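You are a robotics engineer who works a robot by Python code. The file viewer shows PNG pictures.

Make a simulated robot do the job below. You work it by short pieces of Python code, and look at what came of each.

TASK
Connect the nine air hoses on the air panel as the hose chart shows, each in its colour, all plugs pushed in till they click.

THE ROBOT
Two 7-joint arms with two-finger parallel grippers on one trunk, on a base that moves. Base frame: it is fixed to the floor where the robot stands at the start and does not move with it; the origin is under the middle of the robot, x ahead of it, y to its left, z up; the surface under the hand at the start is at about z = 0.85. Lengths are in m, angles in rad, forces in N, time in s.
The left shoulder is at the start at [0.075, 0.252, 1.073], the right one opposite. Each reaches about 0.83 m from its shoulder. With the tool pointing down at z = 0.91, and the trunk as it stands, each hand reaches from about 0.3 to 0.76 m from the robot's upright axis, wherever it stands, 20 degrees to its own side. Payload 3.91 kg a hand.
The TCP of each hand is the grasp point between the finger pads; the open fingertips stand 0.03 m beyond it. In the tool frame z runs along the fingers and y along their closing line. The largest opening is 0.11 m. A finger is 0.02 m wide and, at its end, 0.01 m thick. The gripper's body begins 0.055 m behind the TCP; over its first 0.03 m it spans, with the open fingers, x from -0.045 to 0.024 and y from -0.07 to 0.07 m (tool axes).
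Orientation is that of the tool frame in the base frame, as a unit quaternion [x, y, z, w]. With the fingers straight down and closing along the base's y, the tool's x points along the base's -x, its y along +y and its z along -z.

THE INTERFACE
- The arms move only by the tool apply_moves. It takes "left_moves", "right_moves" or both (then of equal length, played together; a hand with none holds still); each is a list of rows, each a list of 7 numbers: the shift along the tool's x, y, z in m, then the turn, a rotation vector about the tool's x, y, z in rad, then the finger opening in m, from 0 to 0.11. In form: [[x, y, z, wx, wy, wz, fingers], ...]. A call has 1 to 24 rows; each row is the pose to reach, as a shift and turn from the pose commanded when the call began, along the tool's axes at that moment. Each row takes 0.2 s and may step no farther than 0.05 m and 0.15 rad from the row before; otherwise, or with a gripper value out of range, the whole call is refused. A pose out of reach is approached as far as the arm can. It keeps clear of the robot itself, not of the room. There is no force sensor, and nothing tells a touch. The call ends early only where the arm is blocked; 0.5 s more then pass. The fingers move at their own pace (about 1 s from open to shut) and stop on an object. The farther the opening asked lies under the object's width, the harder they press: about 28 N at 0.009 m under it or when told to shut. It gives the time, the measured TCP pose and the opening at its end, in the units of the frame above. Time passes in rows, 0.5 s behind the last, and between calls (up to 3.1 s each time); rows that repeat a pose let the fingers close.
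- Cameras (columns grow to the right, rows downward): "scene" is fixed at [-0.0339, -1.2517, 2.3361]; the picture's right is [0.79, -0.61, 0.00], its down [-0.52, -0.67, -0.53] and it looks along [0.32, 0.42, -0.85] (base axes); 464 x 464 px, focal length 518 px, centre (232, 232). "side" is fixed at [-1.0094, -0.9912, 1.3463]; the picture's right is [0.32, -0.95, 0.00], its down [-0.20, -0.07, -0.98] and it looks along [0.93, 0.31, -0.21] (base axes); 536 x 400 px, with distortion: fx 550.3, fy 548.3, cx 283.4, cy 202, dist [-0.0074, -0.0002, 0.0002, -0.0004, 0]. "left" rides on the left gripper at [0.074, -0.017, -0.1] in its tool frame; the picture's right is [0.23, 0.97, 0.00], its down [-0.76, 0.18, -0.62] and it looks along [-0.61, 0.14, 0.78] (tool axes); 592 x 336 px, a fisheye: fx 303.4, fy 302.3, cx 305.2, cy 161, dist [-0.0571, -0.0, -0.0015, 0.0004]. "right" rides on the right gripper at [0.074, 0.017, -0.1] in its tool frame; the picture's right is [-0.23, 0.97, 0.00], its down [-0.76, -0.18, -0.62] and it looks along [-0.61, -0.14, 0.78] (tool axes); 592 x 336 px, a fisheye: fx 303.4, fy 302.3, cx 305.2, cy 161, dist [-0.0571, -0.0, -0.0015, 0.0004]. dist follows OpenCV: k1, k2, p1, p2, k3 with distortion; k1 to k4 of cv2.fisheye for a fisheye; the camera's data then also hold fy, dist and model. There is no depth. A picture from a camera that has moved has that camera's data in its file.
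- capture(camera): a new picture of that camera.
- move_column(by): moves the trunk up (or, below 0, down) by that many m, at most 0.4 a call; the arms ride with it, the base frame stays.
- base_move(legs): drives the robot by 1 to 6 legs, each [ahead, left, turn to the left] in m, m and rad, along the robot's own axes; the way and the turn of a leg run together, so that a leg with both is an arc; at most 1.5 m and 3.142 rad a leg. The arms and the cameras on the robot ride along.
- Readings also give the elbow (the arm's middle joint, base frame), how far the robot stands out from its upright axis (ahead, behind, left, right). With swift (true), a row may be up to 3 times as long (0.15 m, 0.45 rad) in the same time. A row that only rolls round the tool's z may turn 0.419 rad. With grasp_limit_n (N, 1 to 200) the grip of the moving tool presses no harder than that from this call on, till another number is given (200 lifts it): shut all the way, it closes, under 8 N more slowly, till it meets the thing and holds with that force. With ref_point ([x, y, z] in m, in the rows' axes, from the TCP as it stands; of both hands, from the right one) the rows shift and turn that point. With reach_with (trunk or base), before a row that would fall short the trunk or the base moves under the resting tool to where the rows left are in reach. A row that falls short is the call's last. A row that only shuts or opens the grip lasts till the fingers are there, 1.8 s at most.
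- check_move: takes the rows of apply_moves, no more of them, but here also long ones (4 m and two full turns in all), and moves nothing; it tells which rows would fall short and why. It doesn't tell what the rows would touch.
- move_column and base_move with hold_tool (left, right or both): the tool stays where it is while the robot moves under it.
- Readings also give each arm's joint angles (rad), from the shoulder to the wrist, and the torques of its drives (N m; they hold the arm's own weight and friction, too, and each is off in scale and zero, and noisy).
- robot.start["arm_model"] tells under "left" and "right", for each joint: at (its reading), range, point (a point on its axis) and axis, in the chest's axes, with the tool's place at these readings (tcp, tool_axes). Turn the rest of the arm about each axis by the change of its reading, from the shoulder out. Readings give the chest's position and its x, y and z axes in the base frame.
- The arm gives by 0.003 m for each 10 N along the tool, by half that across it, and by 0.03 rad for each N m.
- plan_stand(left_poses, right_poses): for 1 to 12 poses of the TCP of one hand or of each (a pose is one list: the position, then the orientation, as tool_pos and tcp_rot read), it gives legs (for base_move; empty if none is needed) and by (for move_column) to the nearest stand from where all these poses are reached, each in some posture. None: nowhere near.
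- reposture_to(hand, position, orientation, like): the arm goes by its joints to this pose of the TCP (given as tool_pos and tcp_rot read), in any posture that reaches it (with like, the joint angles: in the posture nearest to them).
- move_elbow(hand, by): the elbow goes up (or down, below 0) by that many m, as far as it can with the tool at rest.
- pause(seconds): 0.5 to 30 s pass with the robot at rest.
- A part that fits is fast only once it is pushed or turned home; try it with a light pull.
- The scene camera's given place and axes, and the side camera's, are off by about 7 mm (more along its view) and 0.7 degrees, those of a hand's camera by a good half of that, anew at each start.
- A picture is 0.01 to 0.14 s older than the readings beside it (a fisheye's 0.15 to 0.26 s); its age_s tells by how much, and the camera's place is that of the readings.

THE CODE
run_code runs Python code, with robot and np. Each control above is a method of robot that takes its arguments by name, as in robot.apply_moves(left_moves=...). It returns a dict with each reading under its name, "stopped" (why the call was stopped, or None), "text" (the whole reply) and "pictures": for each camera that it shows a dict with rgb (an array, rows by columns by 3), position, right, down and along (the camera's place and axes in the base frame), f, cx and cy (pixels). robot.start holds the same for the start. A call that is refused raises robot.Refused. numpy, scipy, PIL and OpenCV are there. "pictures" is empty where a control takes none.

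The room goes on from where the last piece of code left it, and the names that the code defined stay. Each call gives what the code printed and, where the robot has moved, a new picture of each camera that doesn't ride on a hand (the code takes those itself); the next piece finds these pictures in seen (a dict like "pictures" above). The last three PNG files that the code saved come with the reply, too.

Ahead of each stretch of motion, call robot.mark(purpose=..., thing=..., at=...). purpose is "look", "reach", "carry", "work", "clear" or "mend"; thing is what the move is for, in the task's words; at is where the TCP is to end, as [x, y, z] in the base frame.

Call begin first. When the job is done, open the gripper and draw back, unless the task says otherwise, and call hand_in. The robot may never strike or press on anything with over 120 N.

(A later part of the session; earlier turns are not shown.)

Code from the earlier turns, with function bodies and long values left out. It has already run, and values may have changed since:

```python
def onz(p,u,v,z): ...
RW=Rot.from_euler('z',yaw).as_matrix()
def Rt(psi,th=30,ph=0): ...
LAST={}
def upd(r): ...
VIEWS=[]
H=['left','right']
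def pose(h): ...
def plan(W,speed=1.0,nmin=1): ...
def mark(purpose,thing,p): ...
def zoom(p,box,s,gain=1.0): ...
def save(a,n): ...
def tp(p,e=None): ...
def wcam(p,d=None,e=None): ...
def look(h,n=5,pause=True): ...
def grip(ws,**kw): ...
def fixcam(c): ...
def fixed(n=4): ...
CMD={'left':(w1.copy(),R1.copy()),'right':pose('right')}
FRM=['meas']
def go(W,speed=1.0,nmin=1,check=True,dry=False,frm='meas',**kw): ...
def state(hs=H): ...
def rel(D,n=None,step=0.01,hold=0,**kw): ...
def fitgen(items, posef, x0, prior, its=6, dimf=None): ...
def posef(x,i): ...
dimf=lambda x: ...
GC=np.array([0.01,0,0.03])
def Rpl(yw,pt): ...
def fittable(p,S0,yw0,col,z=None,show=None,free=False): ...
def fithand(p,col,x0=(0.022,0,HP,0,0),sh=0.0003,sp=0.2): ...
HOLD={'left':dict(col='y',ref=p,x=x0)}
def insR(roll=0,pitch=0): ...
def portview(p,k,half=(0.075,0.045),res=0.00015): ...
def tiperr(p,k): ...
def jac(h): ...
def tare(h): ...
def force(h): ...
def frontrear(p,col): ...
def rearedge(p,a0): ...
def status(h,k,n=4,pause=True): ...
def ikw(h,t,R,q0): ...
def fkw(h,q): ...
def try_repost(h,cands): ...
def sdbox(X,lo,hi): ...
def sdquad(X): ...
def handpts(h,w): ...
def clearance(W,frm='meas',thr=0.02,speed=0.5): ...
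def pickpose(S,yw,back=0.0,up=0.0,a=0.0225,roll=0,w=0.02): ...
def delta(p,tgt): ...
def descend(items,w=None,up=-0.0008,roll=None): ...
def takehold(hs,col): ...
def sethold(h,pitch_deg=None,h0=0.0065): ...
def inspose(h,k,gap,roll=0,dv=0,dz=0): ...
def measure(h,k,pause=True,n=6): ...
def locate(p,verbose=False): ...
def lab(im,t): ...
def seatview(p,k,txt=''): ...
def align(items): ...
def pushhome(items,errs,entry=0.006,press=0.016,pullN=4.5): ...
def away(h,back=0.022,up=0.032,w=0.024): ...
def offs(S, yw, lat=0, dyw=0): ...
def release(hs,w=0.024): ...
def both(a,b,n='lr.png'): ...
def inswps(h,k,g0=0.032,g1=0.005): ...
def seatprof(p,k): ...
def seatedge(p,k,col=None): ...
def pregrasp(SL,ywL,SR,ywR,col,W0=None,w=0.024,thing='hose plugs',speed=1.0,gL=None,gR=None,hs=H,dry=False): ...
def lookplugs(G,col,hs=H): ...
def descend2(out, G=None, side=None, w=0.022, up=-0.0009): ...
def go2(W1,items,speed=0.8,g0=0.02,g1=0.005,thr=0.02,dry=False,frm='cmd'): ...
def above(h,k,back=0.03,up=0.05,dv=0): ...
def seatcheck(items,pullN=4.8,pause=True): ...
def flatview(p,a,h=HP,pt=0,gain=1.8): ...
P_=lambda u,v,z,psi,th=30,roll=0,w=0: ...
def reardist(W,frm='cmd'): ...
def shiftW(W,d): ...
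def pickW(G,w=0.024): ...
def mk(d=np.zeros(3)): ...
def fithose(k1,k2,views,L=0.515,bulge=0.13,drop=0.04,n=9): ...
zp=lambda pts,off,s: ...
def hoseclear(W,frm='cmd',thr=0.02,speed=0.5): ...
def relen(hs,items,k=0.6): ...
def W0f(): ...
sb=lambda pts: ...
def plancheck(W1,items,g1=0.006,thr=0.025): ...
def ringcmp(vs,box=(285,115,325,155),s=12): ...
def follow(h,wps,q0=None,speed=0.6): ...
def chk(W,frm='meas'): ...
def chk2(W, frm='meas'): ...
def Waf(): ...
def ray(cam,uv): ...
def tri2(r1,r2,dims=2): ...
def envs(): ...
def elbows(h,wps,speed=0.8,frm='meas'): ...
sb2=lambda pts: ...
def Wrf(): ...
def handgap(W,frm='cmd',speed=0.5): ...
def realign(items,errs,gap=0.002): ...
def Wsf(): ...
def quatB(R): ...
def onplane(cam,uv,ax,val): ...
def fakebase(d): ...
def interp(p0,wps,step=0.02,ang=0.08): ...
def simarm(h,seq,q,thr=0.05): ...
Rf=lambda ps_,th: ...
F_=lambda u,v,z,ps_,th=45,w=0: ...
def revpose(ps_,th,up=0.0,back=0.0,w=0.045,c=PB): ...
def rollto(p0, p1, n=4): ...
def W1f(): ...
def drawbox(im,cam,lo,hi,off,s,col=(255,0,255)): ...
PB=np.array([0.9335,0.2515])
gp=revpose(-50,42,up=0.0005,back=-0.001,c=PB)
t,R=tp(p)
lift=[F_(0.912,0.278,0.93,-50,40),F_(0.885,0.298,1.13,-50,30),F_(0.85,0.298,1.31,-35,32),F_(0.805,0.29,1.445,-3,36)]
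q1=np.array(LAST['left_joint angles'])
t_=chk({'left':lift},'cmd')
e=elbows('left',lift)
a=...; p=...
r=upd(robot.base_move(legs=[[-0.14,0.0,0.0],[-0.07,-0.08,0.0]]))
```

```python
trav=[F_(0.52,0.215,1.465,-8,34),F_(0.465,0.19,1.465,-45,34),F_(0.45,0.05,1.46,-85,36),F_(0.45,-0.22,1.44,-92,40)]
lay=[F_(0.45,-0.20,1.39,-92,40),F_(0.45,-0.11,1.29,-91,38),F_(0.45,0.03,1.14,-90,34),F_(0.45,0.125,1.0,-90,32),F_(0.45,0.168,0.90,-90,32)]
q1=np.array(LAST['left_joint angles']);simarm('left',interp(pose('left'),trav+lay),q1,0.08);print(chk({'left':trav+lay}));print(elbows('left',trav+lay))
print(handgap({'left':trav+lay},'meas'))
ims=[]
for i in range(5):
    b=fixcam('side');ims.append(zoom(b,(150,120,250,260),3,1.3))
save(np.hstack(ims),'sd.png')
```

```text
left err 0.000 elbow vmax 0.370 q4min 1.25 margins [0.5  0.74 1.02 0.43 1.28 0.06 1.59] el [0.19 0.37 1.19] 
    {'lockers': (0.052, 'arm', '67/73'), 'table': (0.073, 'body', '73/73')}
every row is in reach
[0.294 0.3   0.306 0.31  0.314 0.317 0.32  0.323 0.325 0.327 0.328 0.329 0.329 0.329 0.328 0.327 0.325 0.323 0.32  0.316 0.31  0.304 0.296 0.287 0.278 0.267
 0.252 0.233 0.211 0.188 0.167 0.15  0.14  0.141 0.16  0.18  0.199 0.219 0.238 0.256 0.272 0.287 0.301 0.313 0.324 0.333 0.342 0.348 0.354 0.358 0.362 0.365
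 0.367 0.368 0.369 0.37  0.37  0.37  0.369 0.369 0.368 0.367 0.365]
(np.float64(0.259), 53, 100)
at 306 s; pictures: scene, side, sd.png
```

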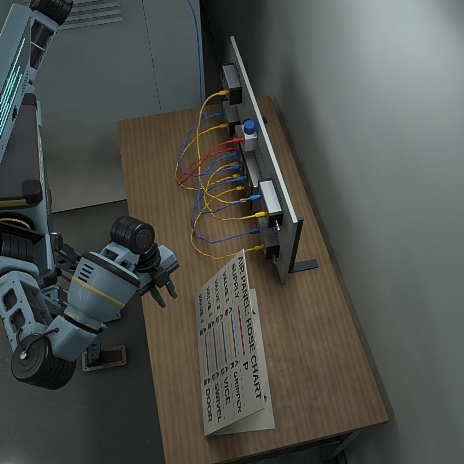

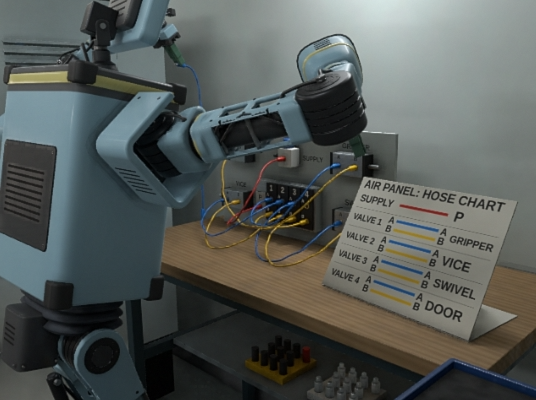

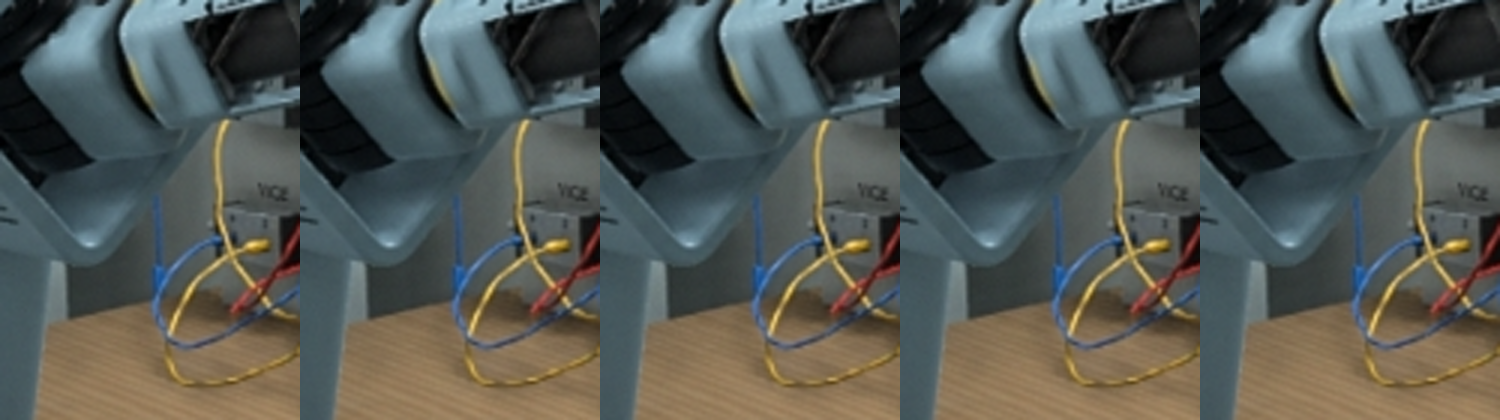

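```python
mark('carry','last blue hose to the front of the bench',trav[-1][0]);FRM[0]='meas';print(plan({'left':trav},0.85)[2]);go({'left':trav},speed=0.85)
```

```text
21
rows 21 t 310.9
left [ 0.4492 -0.2203  1.4392] [87.8 70.  -0.5] err [-0.8 -0.3 -0.8] [ 0. -3.  4.] w 0.0117 q [ 2.25  0.35 -1.16  1.45 -0.94  1.47 -0.23] el [0.36 0.14 1.41] tq [15.8, 0.77, 7.05, -2.89, 0.13, -0.83, 0.16]
at 311 s; pictures: scene, side
```

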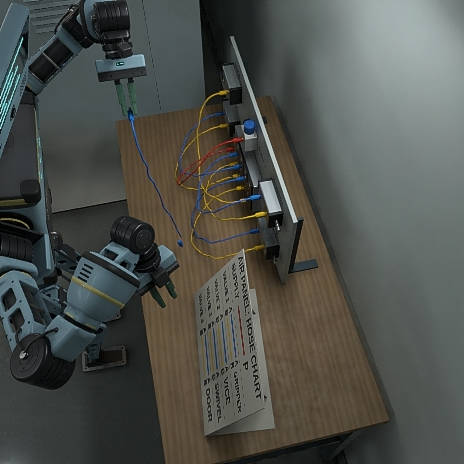

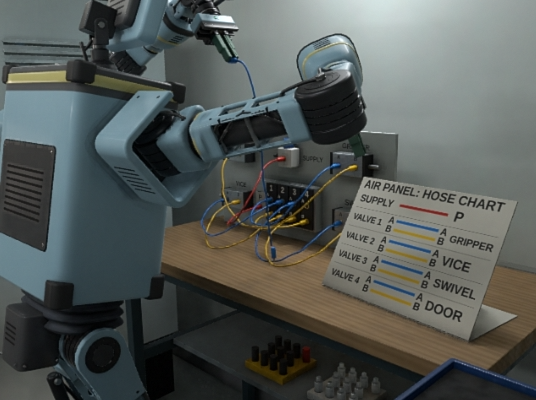

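```python
a,b=fixed(2);save(np.hstack([zoom(a,(60,60,260,300),4,1.4),zoom(b,(150,80,390,320),4,1.3)]),'sc.png');print(LAST['time'])
```

```text
310.9
at 317 s; pictures: sc.png
```

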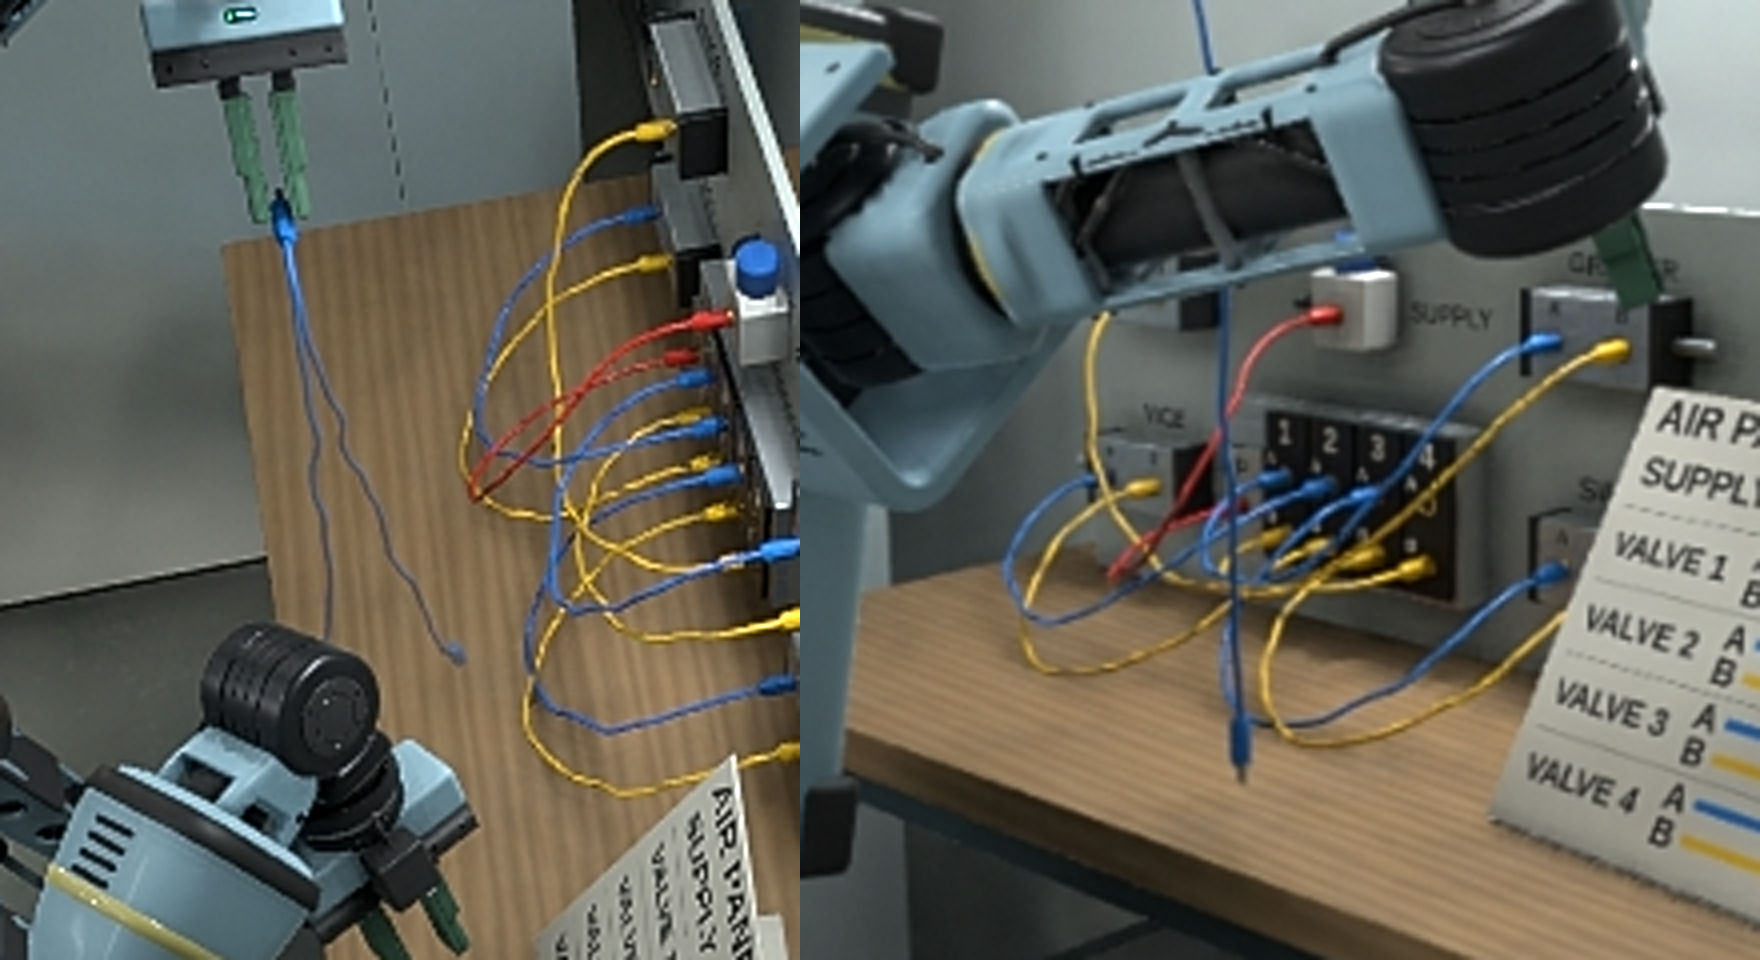

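```python
print(onplane(b,(260.3,275),0,0.44),onplane(b,(260.3,275),0,0.40))
mark('carry','last blue hose down on the front of the bench',lay[-1][0])
go({'left':[F_(0.45,-0.215,1.412,-92,40)]},frm='cmd',nmin=7)
a,b=fixed(1);save(np.hstack([zoom(a,(60,60,260,300),4,1.4),zoom(b,(150,80,390,320),4,1.3)]),'sc.png')
```

```text
[ 0.44  -0.337  0.865] [ 0.4   -0.379  0.886]
rows 7 t 319.2
left [ 0.4487 -0.2163  1.412 ] [87.7 70.1 -0.6] err [-1.3 -1.3  0. ] [-3. -3.  4.] w 0.0117 q [ 2.22  0.4  -1.2   1.55 -0.94  1.41 -0.22] el [0.37 0.16 1.39] tq [15.1, -0.29, 6.86, -2.91, 0.14, -0.72, 0.06]
at 320 s; pictures: scene, side, sc.png
```

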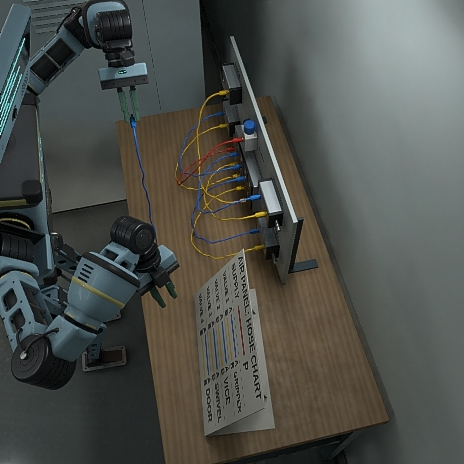

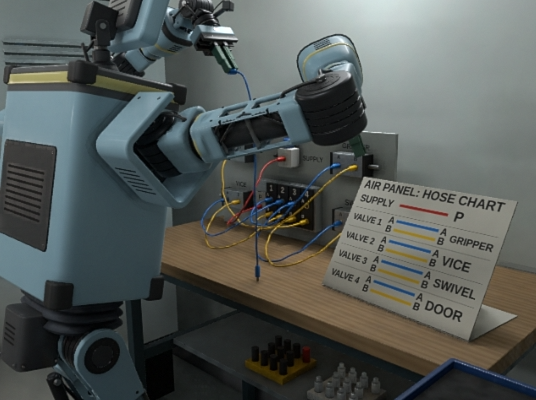

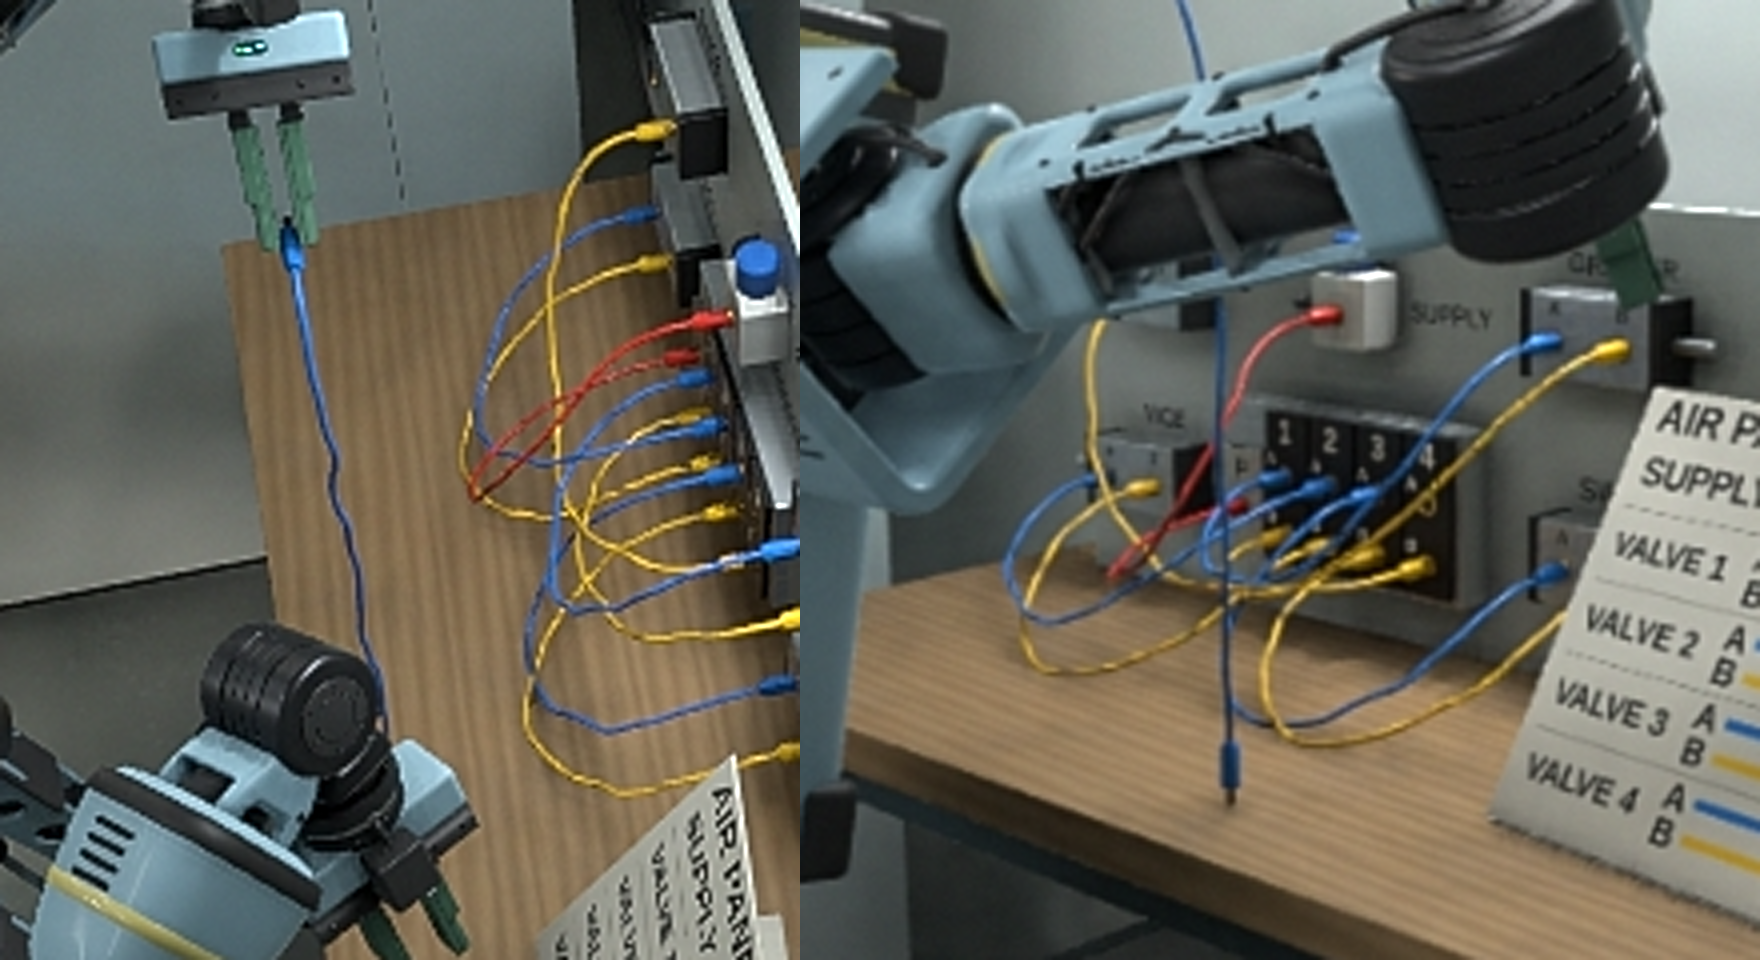

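```python
print(onz(b,257.5,281.3,0.85))
endp=revpose(-90,36,up=0.0035,w=0,c=np.array([0.445,0.195]))
lay=[F_(0.447,-0.16,1.385,-92,40),F_(0.445,-0.07,1.30,-91,38),F_(0.445,0.06,1.15,-90,34),F_(0.445,0.16,1.0,-90,33),(endp[0]+[0,-0.005,0.035],Rf(-90,35),0),endp]
e=elbows('left',lay);t_=chk({'left':lay},'cmd');print(e.max(),t_,endp[0]);simarm('left',interp(pose('left'),lay),np.array(LAST['left_joint angles']),0.06)
if e.max()<0.40 and 'short' not in t_:
    go({'left':lay},speed=0.9,frm='cmd');print(LAST['stands out'],(np.array(LAST['chest position'])@RW).round(3))
    p=look('left',4);a,b=fixed(4);save(zoom(p,(0,0,592,336),2),'lr.png');save(np.hstack([zoom(a,(60,60,260,300),4,1.4),zoom(b,(120,100,360,340),4,1.3)]),'sc.png')
```

```text
[ 0.4307 -0.3358  0.85  ]
0.374 every row is in reach [0.445  0.2055 0.8836]
left err 0.000 elbow vmax 0.374 q4min 1.59 margins [0.76 0.84 1.02 0.44 1.73 0.59 1.34] el [0.18 0.37 1.19] 
    {'lockers': (0.048, 'arm', '31/38'), 'table': (0.052, 'body', '38/38')}
rows 20 t 324.2
left [0.4443 0.2067 0.8844] [90.  66.   0.2] err [-0.7  1.1  0.8] [-1.  1. -3.] w 0.0117 q [ 1.23  1.33 -1.54  1.59 -0.99  1.01 -1.66] el [0.18 0.37 1.19] tq [9.3, 6.43, 6.59, 0.07, 0.32, -0.14, 0.11]
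[0.433, 0.28, 0.629, 0.636] [ 0.072 -0.203  1.247]
at 325 s; pictures: scene, side, lr.png, sc.png
```

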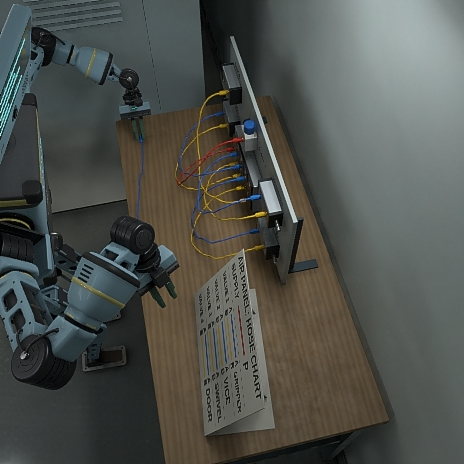

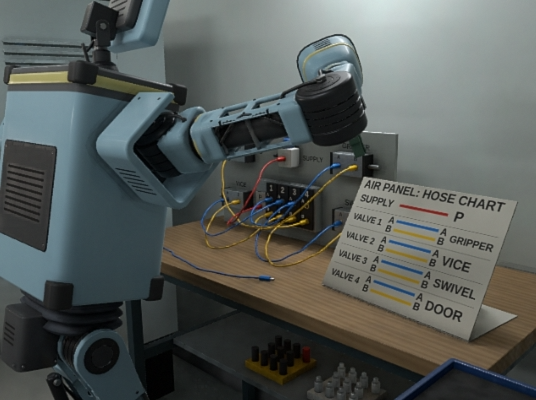

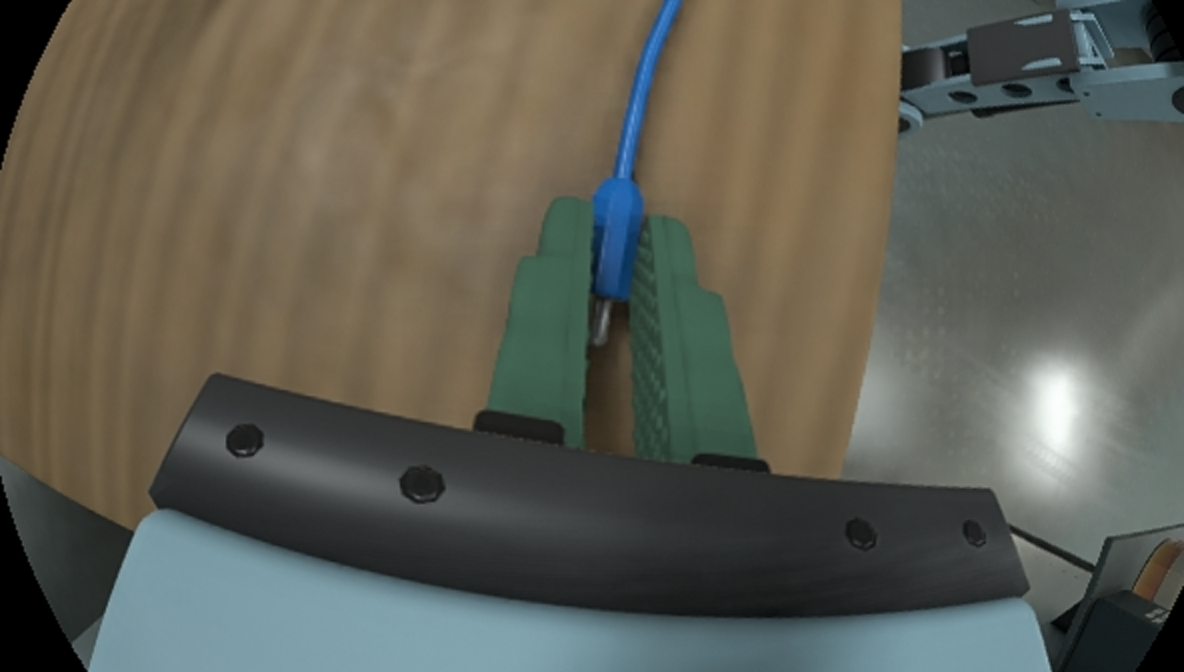

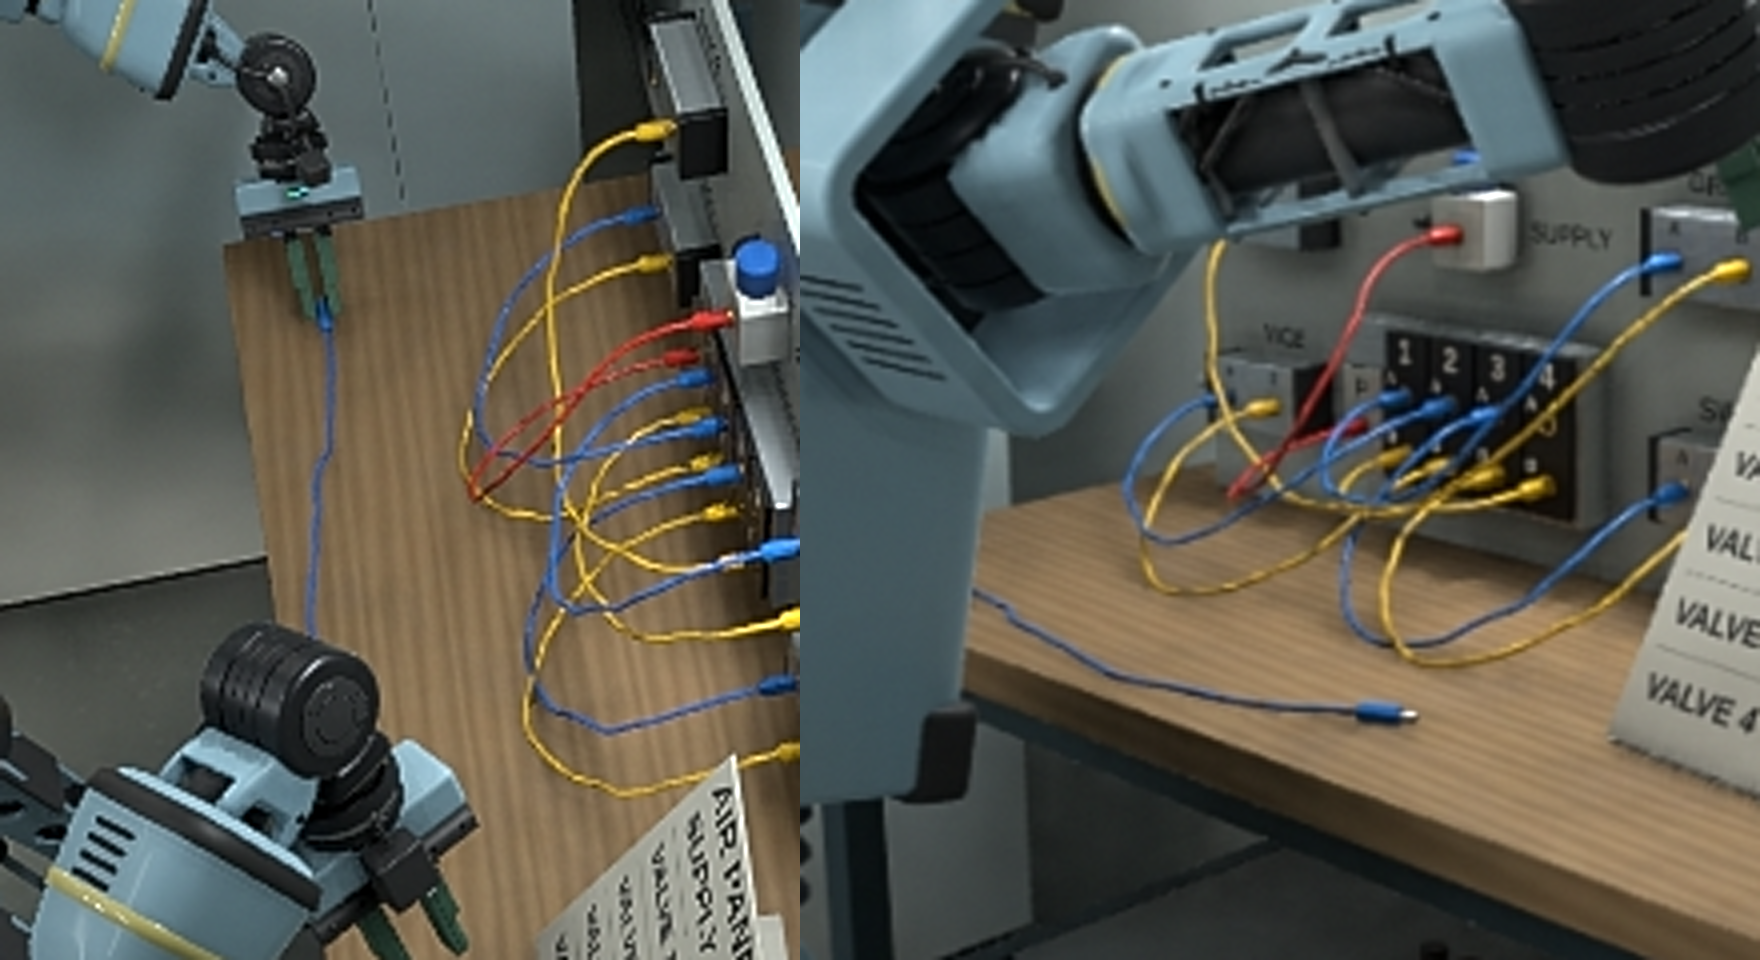

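```python
off=np.array([0.5243,-0.3729,0.8565])-onz(b,292.0,271.8,0.8565);r0=onz(b,258.9,277.6,0.8565)+off;r1=onz(b,270.1,278.1,0.8565)+off;print(off,r0,r1,np.linalg.norm(r1-r0),np.degrees(np.arctan2(*(r1-r0)[[1,0]])))
h1=onz(b,120+440/4-.4,100+698/4-.4,0.853)+off;print('hose',h1,np.degrees(np.arctan2(*(r1-h1)[[1,0]])))
S5,y5,im=fittable(p,(0.445,0.207),np.radians(90),'b')
SL,ywL=tuple(S5[:2]),y5;SR,ywR=tuple(r1[:2]),np.radians(-62);w=0.026
pl=pickpose(SL,ywL,0.004,0.022);pr=pickpose(SR,ywR,0.004,0.03)
def Wlf():
    t0,R0=pose('left')
    return {'left':[(t0+[0,0,0.016],Rf(-90,28),w),(np.array([SL[0],SL[1]-0.018,0.905]),Rt(90,0),w),(*pl,w)],'right':[P_(0.45,-0.52,1.12,-60,25,w=w),(pr[0]+[-0.005,-0.01,0.09],pr[1],w),(*pr,w)]}
W=Wlf();print(handgap(W,'meas'),elbows('left',W['left']).max());clearance(W,thr=0.05);hoseclear(W,frm='meas');print(chk(W))
```

```text
[-0.0077 -0.009   0.    ] [ 0.4325 -0.3403  0.8565] [ 0.4495 -0.3646  0.8565] 0.029621737822390623 -54.989422044046236
hose [ 0.4054 -0.2554  0.853 ] -68.00236438990343
left shoulder [0.4447 0.2039 0.8568] yaw 91.9 pitch -0.0 rms 0.29 62 | in hand mm [16.8  0.7 16.1] yaw 4.6
(np.float64(0.203), 33, 34) 0.369
left clear: {} end q [ 1.46  0.99 -1.74  1.99 -2.16  1.72 -0.46] el [0.28 0.31 1.17]
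right clear: {} end q [ 1.76  0.28 -2.11  2.   -1.96  1.6  -0.23] el [ 0.42 -0.52  1.22]
left hoses: {}
right hoses: {}
every row is in reach
at 325 s; pictures: scene, side
```

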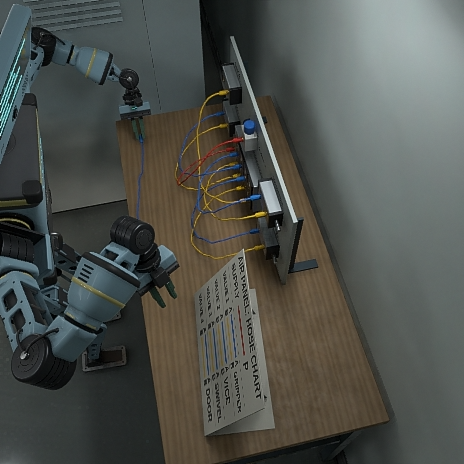

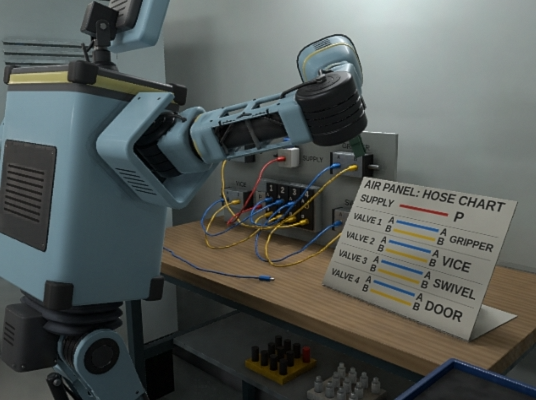

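```python
SL=(0.4447,0.2065);ywL=np.radians(90);ywR=np.radians(-57);pl=pickpose(SL,ywL,0.004,0.022);pr=pickpose(SR,ywR,0.004,0.026)
mark('clear','left plug of the last blue hose, to grip it anew',pose('left')[0]);rel({'left':(np.zeros(3),None,0.026)},n=1)
W=Wlf();mark('reach','plugs of the last blue hose',W['right'][-1][0]);go(W,speed=0.9)
out=lookplugs(dict(left=(SL,ywL),right=(SR,ywR)),'b')
```

```text
left moved mm [ 1.2  0.9 -0.9] asked [0. 0. 0.]
left [0.4456 0.2077 0.8834] [90.  66.1  0. ] err [ 0.6  2.2 -0.2] [-2.  0. -0.] w 0.026 q [ 1.23  1.33 -1.54  1.59 -0.99  1.01 -1.67] el [0.18 0.37 1.19] tq [10.71, 6.58, 7.02, 0.26, 0.48, -0.02, 0.17]
rows 19 t 329.4
left [0.4434 0.1719 0.9041] [90.  -0.1 -0.1] err [-1.3 -1.7  0.8] [ 1. -2. -0.] w 0.026 q [ 1.46  1.   -1.75  2.   -2.17  1.72 -0.48] el [0.28 0.32 1.17] tq [13.58, 1.85, 6.56, 1.33, -0.24, 0.46, 0.13]
right [ 0.4312 -0.3366  0.9067] [-57.   -0.1   0.1] err [-0.4  0.4 -0.6] [-0. -3. -1.] w 0.0258 q [ 1.75  0.3  -2.12  2.04 -2.02  1.6  -0.28] el [ 0.42 -0.52  1.22] tq [15.96, 0.21, 6.65, 1.13, -0.4, 0.65, 0.06]
no ports seen
left shoulder [0.4462 0.2044 0.8568] yaw 86.5 pitch -0.0 rms 0.22 119 | in hand mm [ 25.   -1.4 -16. ] yaw -3.4
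no ports seen
right shoulder [ 0.4558 -0.2676  0.8568] yaw -57.0 pitch 0.0 rms 0.0 0 | in hand mm [-51.4  57.2 -18.5] yaw 0.1
at 330 s; pictures: scene, side, a.png, lr.png
```

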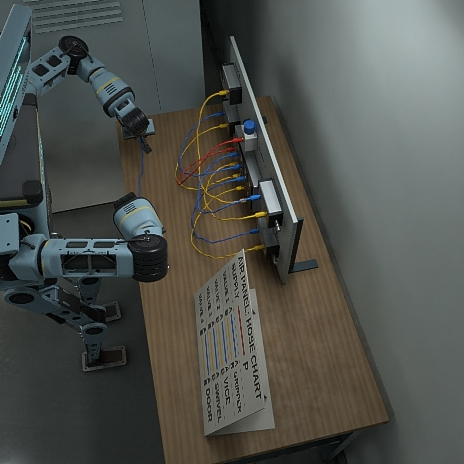

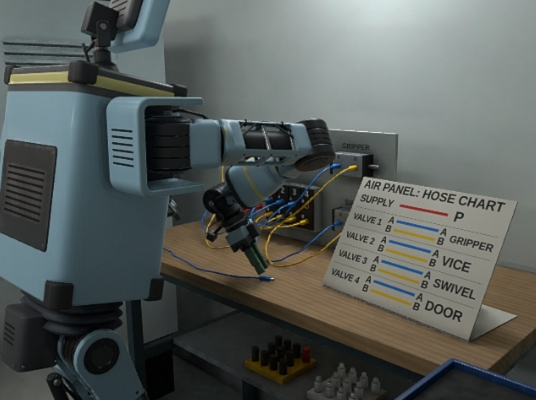

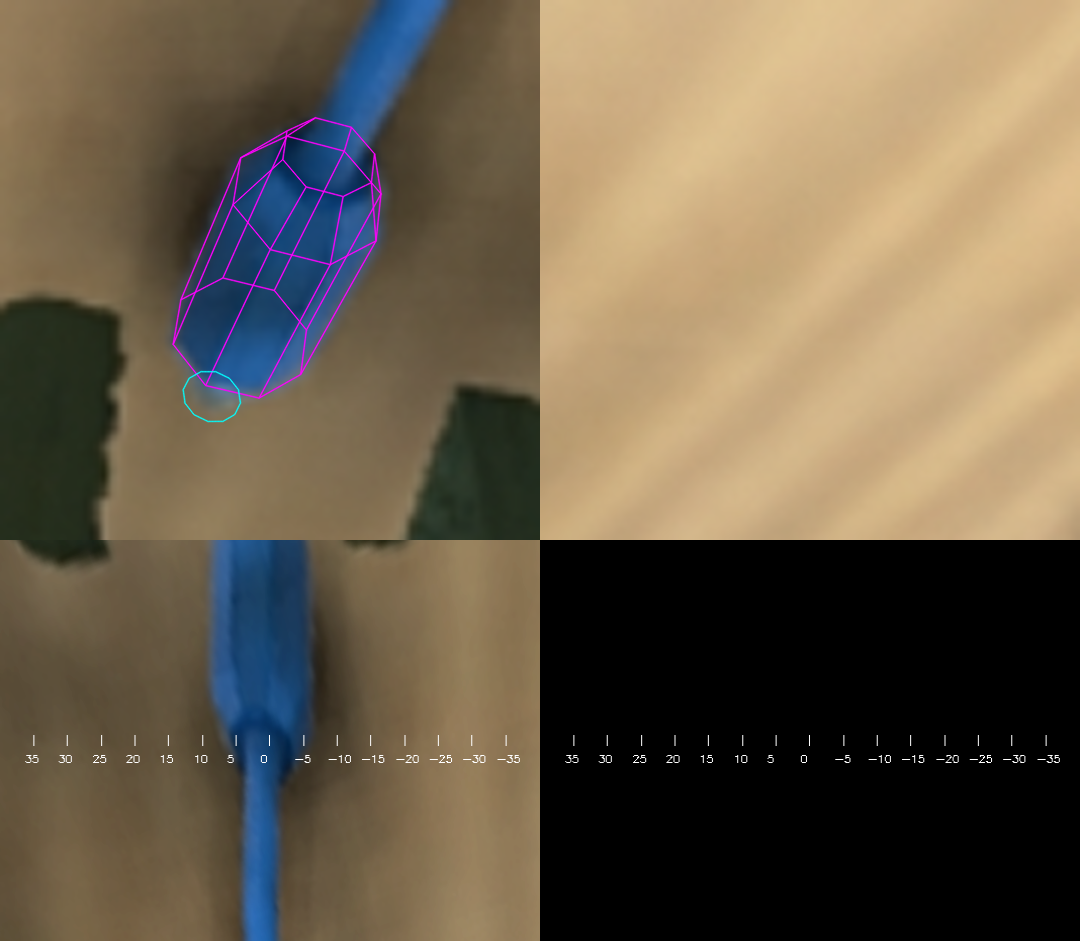

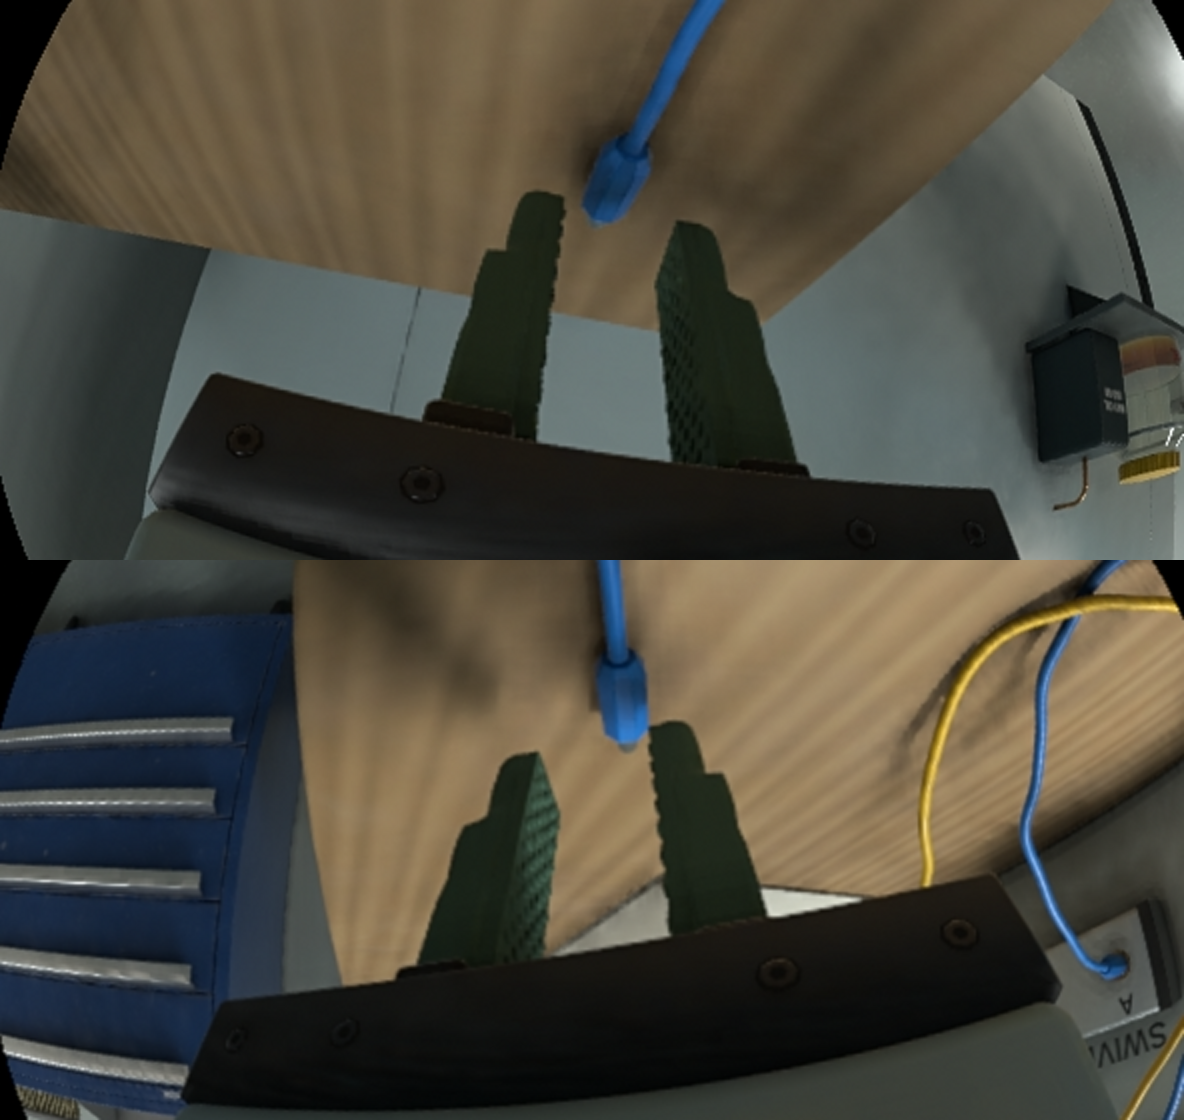

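```python
pR=out['right'][0];cr=wcam(pR);f0=onz(cr,312.5,91.5,0.863);f1=onz(cr,309.5,51,0.8568);yw=np.arctan2(*(f0-f1)[[1,0]]);print(f0,f1,np.degrees(yw))
S6,y6,im=fittable(pR,f0[:2],yw,'b');save(im,'a.png');out['right']=(pR,S6,y6)
```

```text
[ 0.4529 -0.3587  0.863 ] [ 0.4416 -0.3331  0.8568] -66.16798530048365
right shoulder [ 0.4532 -0.3576  0.8568] yaw -64.3 pitch 0.0 rms 0.16 114 | in hand mm [ 22.7   6.2 -18.5] yaw -7.2
at 330 s; pictures: a.png
```

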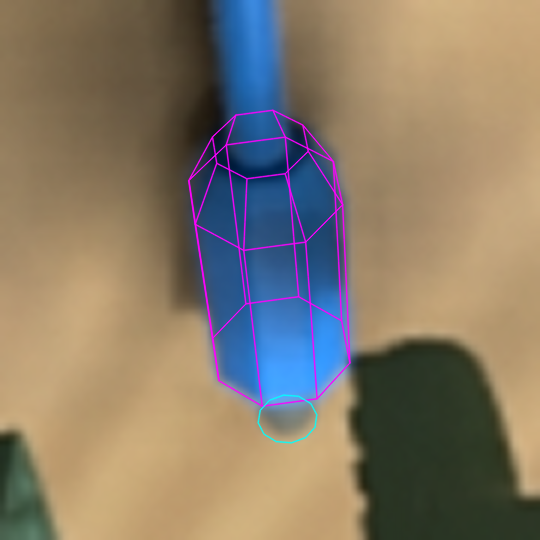

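```python
W={}
for h,(p_,S_,y_) in out.items():
    tare(h);CMD[h]=tp(p_);W[h]=[(*pickpose(S_,y_,0.001,0.014,w=0.012),0.024),(*pickpose(S_,y_,0,0.005,w=0.012),0.023),(*pickpose(S_,y_,0,-0.0012,w=0.012),0.023)]
mark('reach','plugs of the last blue hose',W['right'][-1][0]);go(W,frm='cmd',nmin=4,check=False)
for h in H: force(h);t,R=pose(h);print(h,'corner z',(t+R@GC)[2].round(4))
low={h:(np.array([0,0,0.8493-(pose(h)[0]+pose(h)[1]@GC)[2]]),) for h in H if (pose(h)[0]+pose(h)[1]@GC)[2]>0.8517}
if low: rel(low,n=1)
ps=takehold(H,'b');save(np.hstack([flatview(HOLD[h]['ref'],HOLD[h]['af0']) for h in H]),'a.png')
```

```text
rows 4 t 331.1
left [0.4435 0.1753 0.8809] [86.8 -0.2 -0.2] err [-0.9 -0.4  0.8] [ 3. -3.  5.] w 0.0227 q [ 1.42  0.99 -1.78  1.98 -2.24  1.66 -0.52] el [0.28 0.32 1.16] tq [11.26, 1.77, 5.15, 1.43, 0.07, -0.01, 0.17]
right [ 0.4414 -0.3329  0.8811] [-64.   -0.3   0.1] err [ 0.7 -1.3  1. ] [-3. -3.  5.] w 0.023 q [ 1.69  0.26 -2.12  1.91 -2.    1.59 -0.23] el [ 0.42 -0.51  1.2 ] tq [14.69, -0.51, 6.25, 1.27, -0.34, 0.3, 0.14]
left pushes with N [-0.5 -0.1 -4.7]
left corner z 0.8499
right pushes with N [ 0.   0.1 -4.6]
right corner z 0.8501
grip {'left': 0.0121, 'right': 0.0118} None
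left pushes with N [ 0.9  0.6 -6.4]
left in hand: shoulder mm [25.81  0.3   5.36] yaw,pitch [-0.5 -2.8] +- [0.62 0.18 0.31] [0.6 0.6] tip [37.8   0.21  4.77] rms 0.31 40
   corner z 0.8507 front,rear 23.89 -2.9 len 26.79 pitch deg -3.2
right pushes with N [-1.7 -1.  -3.5]
right in hand: shoulder mm [21.4   0.22  6.76] yaw,pitch [0.4 1. ] +- [0.49 0.14 0.27] [0.4 0.6] tip [33.4   0.3   6.96] rms 0.24 73
   corner z 0.8498 front,rear 22.3 -7.57 len 29.87 pitch deg 0.0
at 332 s; pictures: scene, side, a.png
```

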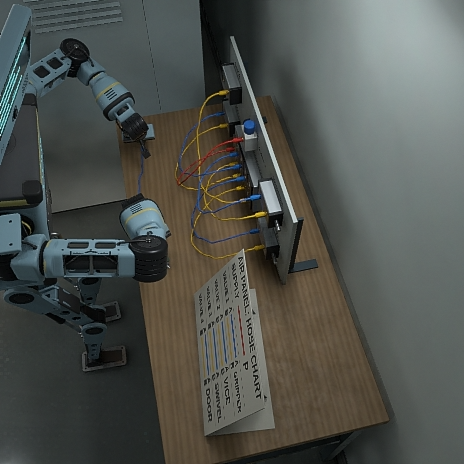

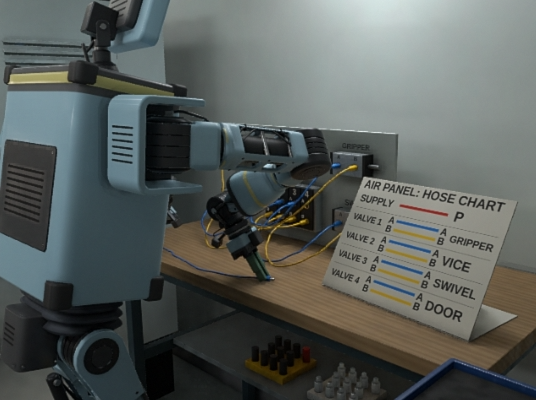

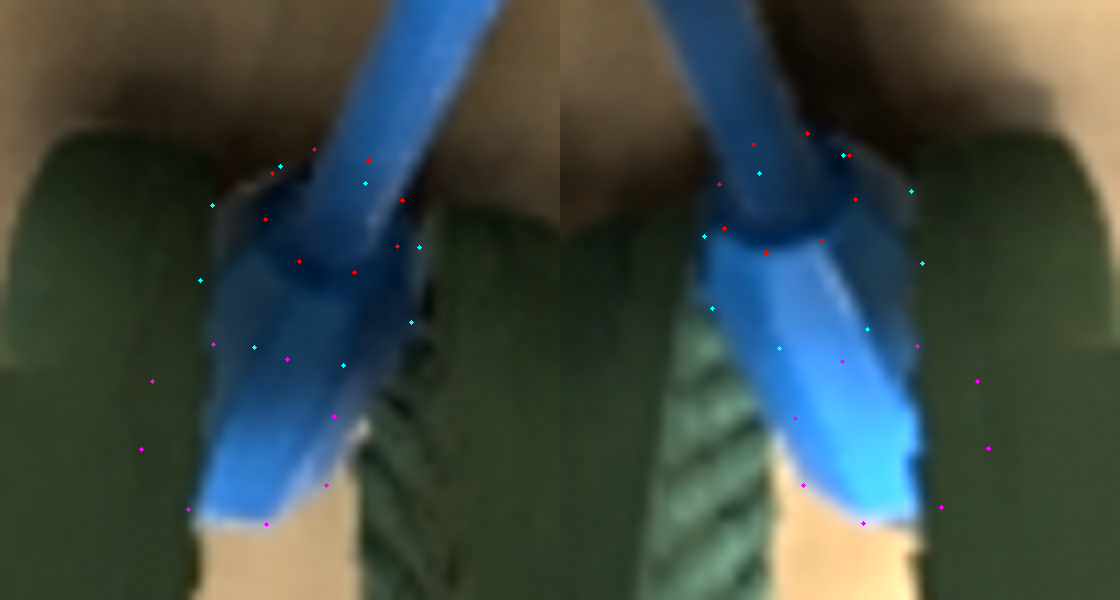

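```python
sethold('left',-2.2,0.0065);sethold('right',0.2,0.0063)
items={'left':'dA','right':'4A'}
W1={'left':[P_(0.443,0.165,0.92,84),P_(0.475,0.135,1.08,55),P_(0.58,0.14,1.18,14),above('left','dA',0.03,0.015)],
    'right':[P_(0.44,-0.322,0.92,-63),P_(0.47,-0.27,1.08,-45),P_(0.60,-0.228,1.13,-10),above('right','4A',0.012,0.05)]}
plancheck(W1,items,thr=0.03);print(elbows('left',W1['left']+inswps('left','dA')).max())
print(chk({h:W1[h]+inswps(h,items[h])+[(*inspose(h,items[h],-0.03),0)] for h in H},'cmd'))
```

```text
left a 23.7 tip h 6.04 pitch -2.2
right a 22.3 tip h 6.42 pitch 0.2
[0.496 0.484 0.471 0.454 0.437 0.42  0.407 0.398 0.391 0.385 0.38  0.376 0.373 0.371 0.372 0.376 0.38  0.386 0.391 0.391]
left hoses: {}
right hoses: {('P', 'body'): (0.028, '31/34')}
left clear: {'door': (0.005, 'finger', '34/34')} end q [ 1.84  0.78 -1.49  1.28 -1.83  1.21 -2.62] el [0.35 0.26 1.26]
right clear: {'valve': (0.004, 'finger', '34/34'), 'supply': (0.026, 'body', '34/34')} end q [ 1.77  0.05 -1.84  0.98 -1.89  1.06 -2.05] el [ 0.43 -0.44  1.23]
17 every row is in reach
0.334
every row is in reach
at 332 s; pictures: scene, side
```

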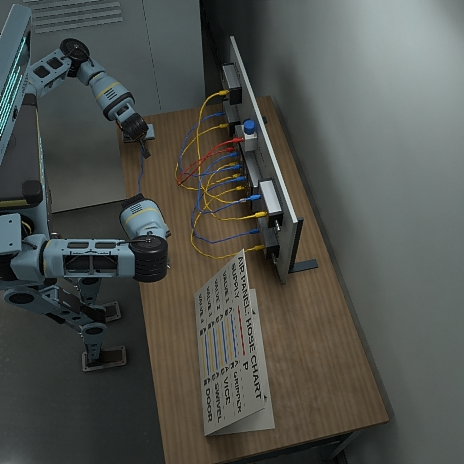

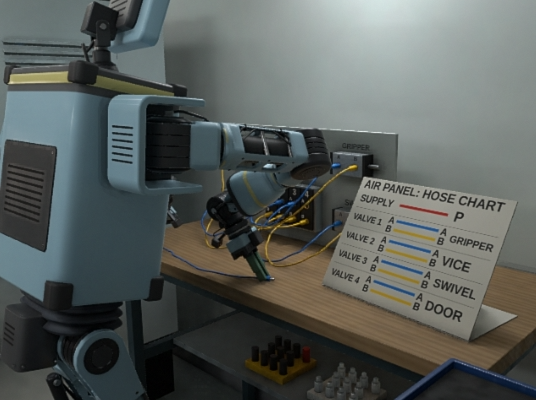

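```python
errs=go2(W1,items,speed=0.85,g0=0.022,g1=0.008)
ps={h:[v for v in VIEWS if v['cam']==h][-1] for h in H};save(np.vstack([portview(ps[h],items[h],(0.072,0.03),0.0001) for h in H]),'a.png')
for h in H: af,ar=frontrear(ps[h],'b');print(h,af,ar,af-ar)
save(np.hstack([flatview(ps[h],HOLD[h]['af0'],gain=1.5) for h in H]),'b.png')
```

```text
left clear: {'door': (0.005, 'finger', '34/34')} end q [ 1.84  0.78 -1.49  1.28 -1.83  1.21 -2.62] el [0.35 0.26 1.26]
right clear: {'valve': (0.004, 'finger', '34/34')} end q [ 1.77  0.05 -1.84  0.98 -1.89  1.06 -2.05] el [ 0.43 -0.44  1.23]
18 every row is in reach
rows 19 t 336.5
left [0.7093 0.1445 1.144 ] [ 0.1 -2.3  0.3] err [ 1.4 -2.   0.3] [ 5. -1.  7.] w 0.012 q [ 1.86  0.84 -1.51  1.4  -1.85  1.23 -2.55] el [0.33 0.28 1.26] tq [18.4, -0.12, 8.66, -0.91, -0.41, -0.6, 0.15]
right [ 0.7096 -0.221   1.0051] [-0.2  0.3 -0.1] err [ 1.  -2.  -0.9] [-2.  2.  1.] w 0.0117 q [ 1.79  0.1  -1.84  1.11 -1.93  1.09 -1.96] el [ 0.43 -0.46  1.24] tq [21.75, -0.43, 7.43, -0.91, -0.72, 0.02, 0.15]
190 left 
no ports seen
   w 0.012 front/rear change mm 1.64 0.25
left dA tip rel. port mm [-7.07 -0.06 -0.62] axis yaw,pitch [-0.  0.]
191 right 
no ports seen
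   w 0.0117 front/rear change mm 0.64 -0.84
right 4A tip rel. port mm [-6.61 -1.08 -0.35] axis yaw,pitch [ 0.1 -0.1]
left 0.025529344771715732 -0.0026506863927648733 0.028180031164480604
right 0.022942072541069725 -0.008404619905972167 0.03134669244704189
at 337 s; pictures: scene, side, lr.png, a.png, b.png
```

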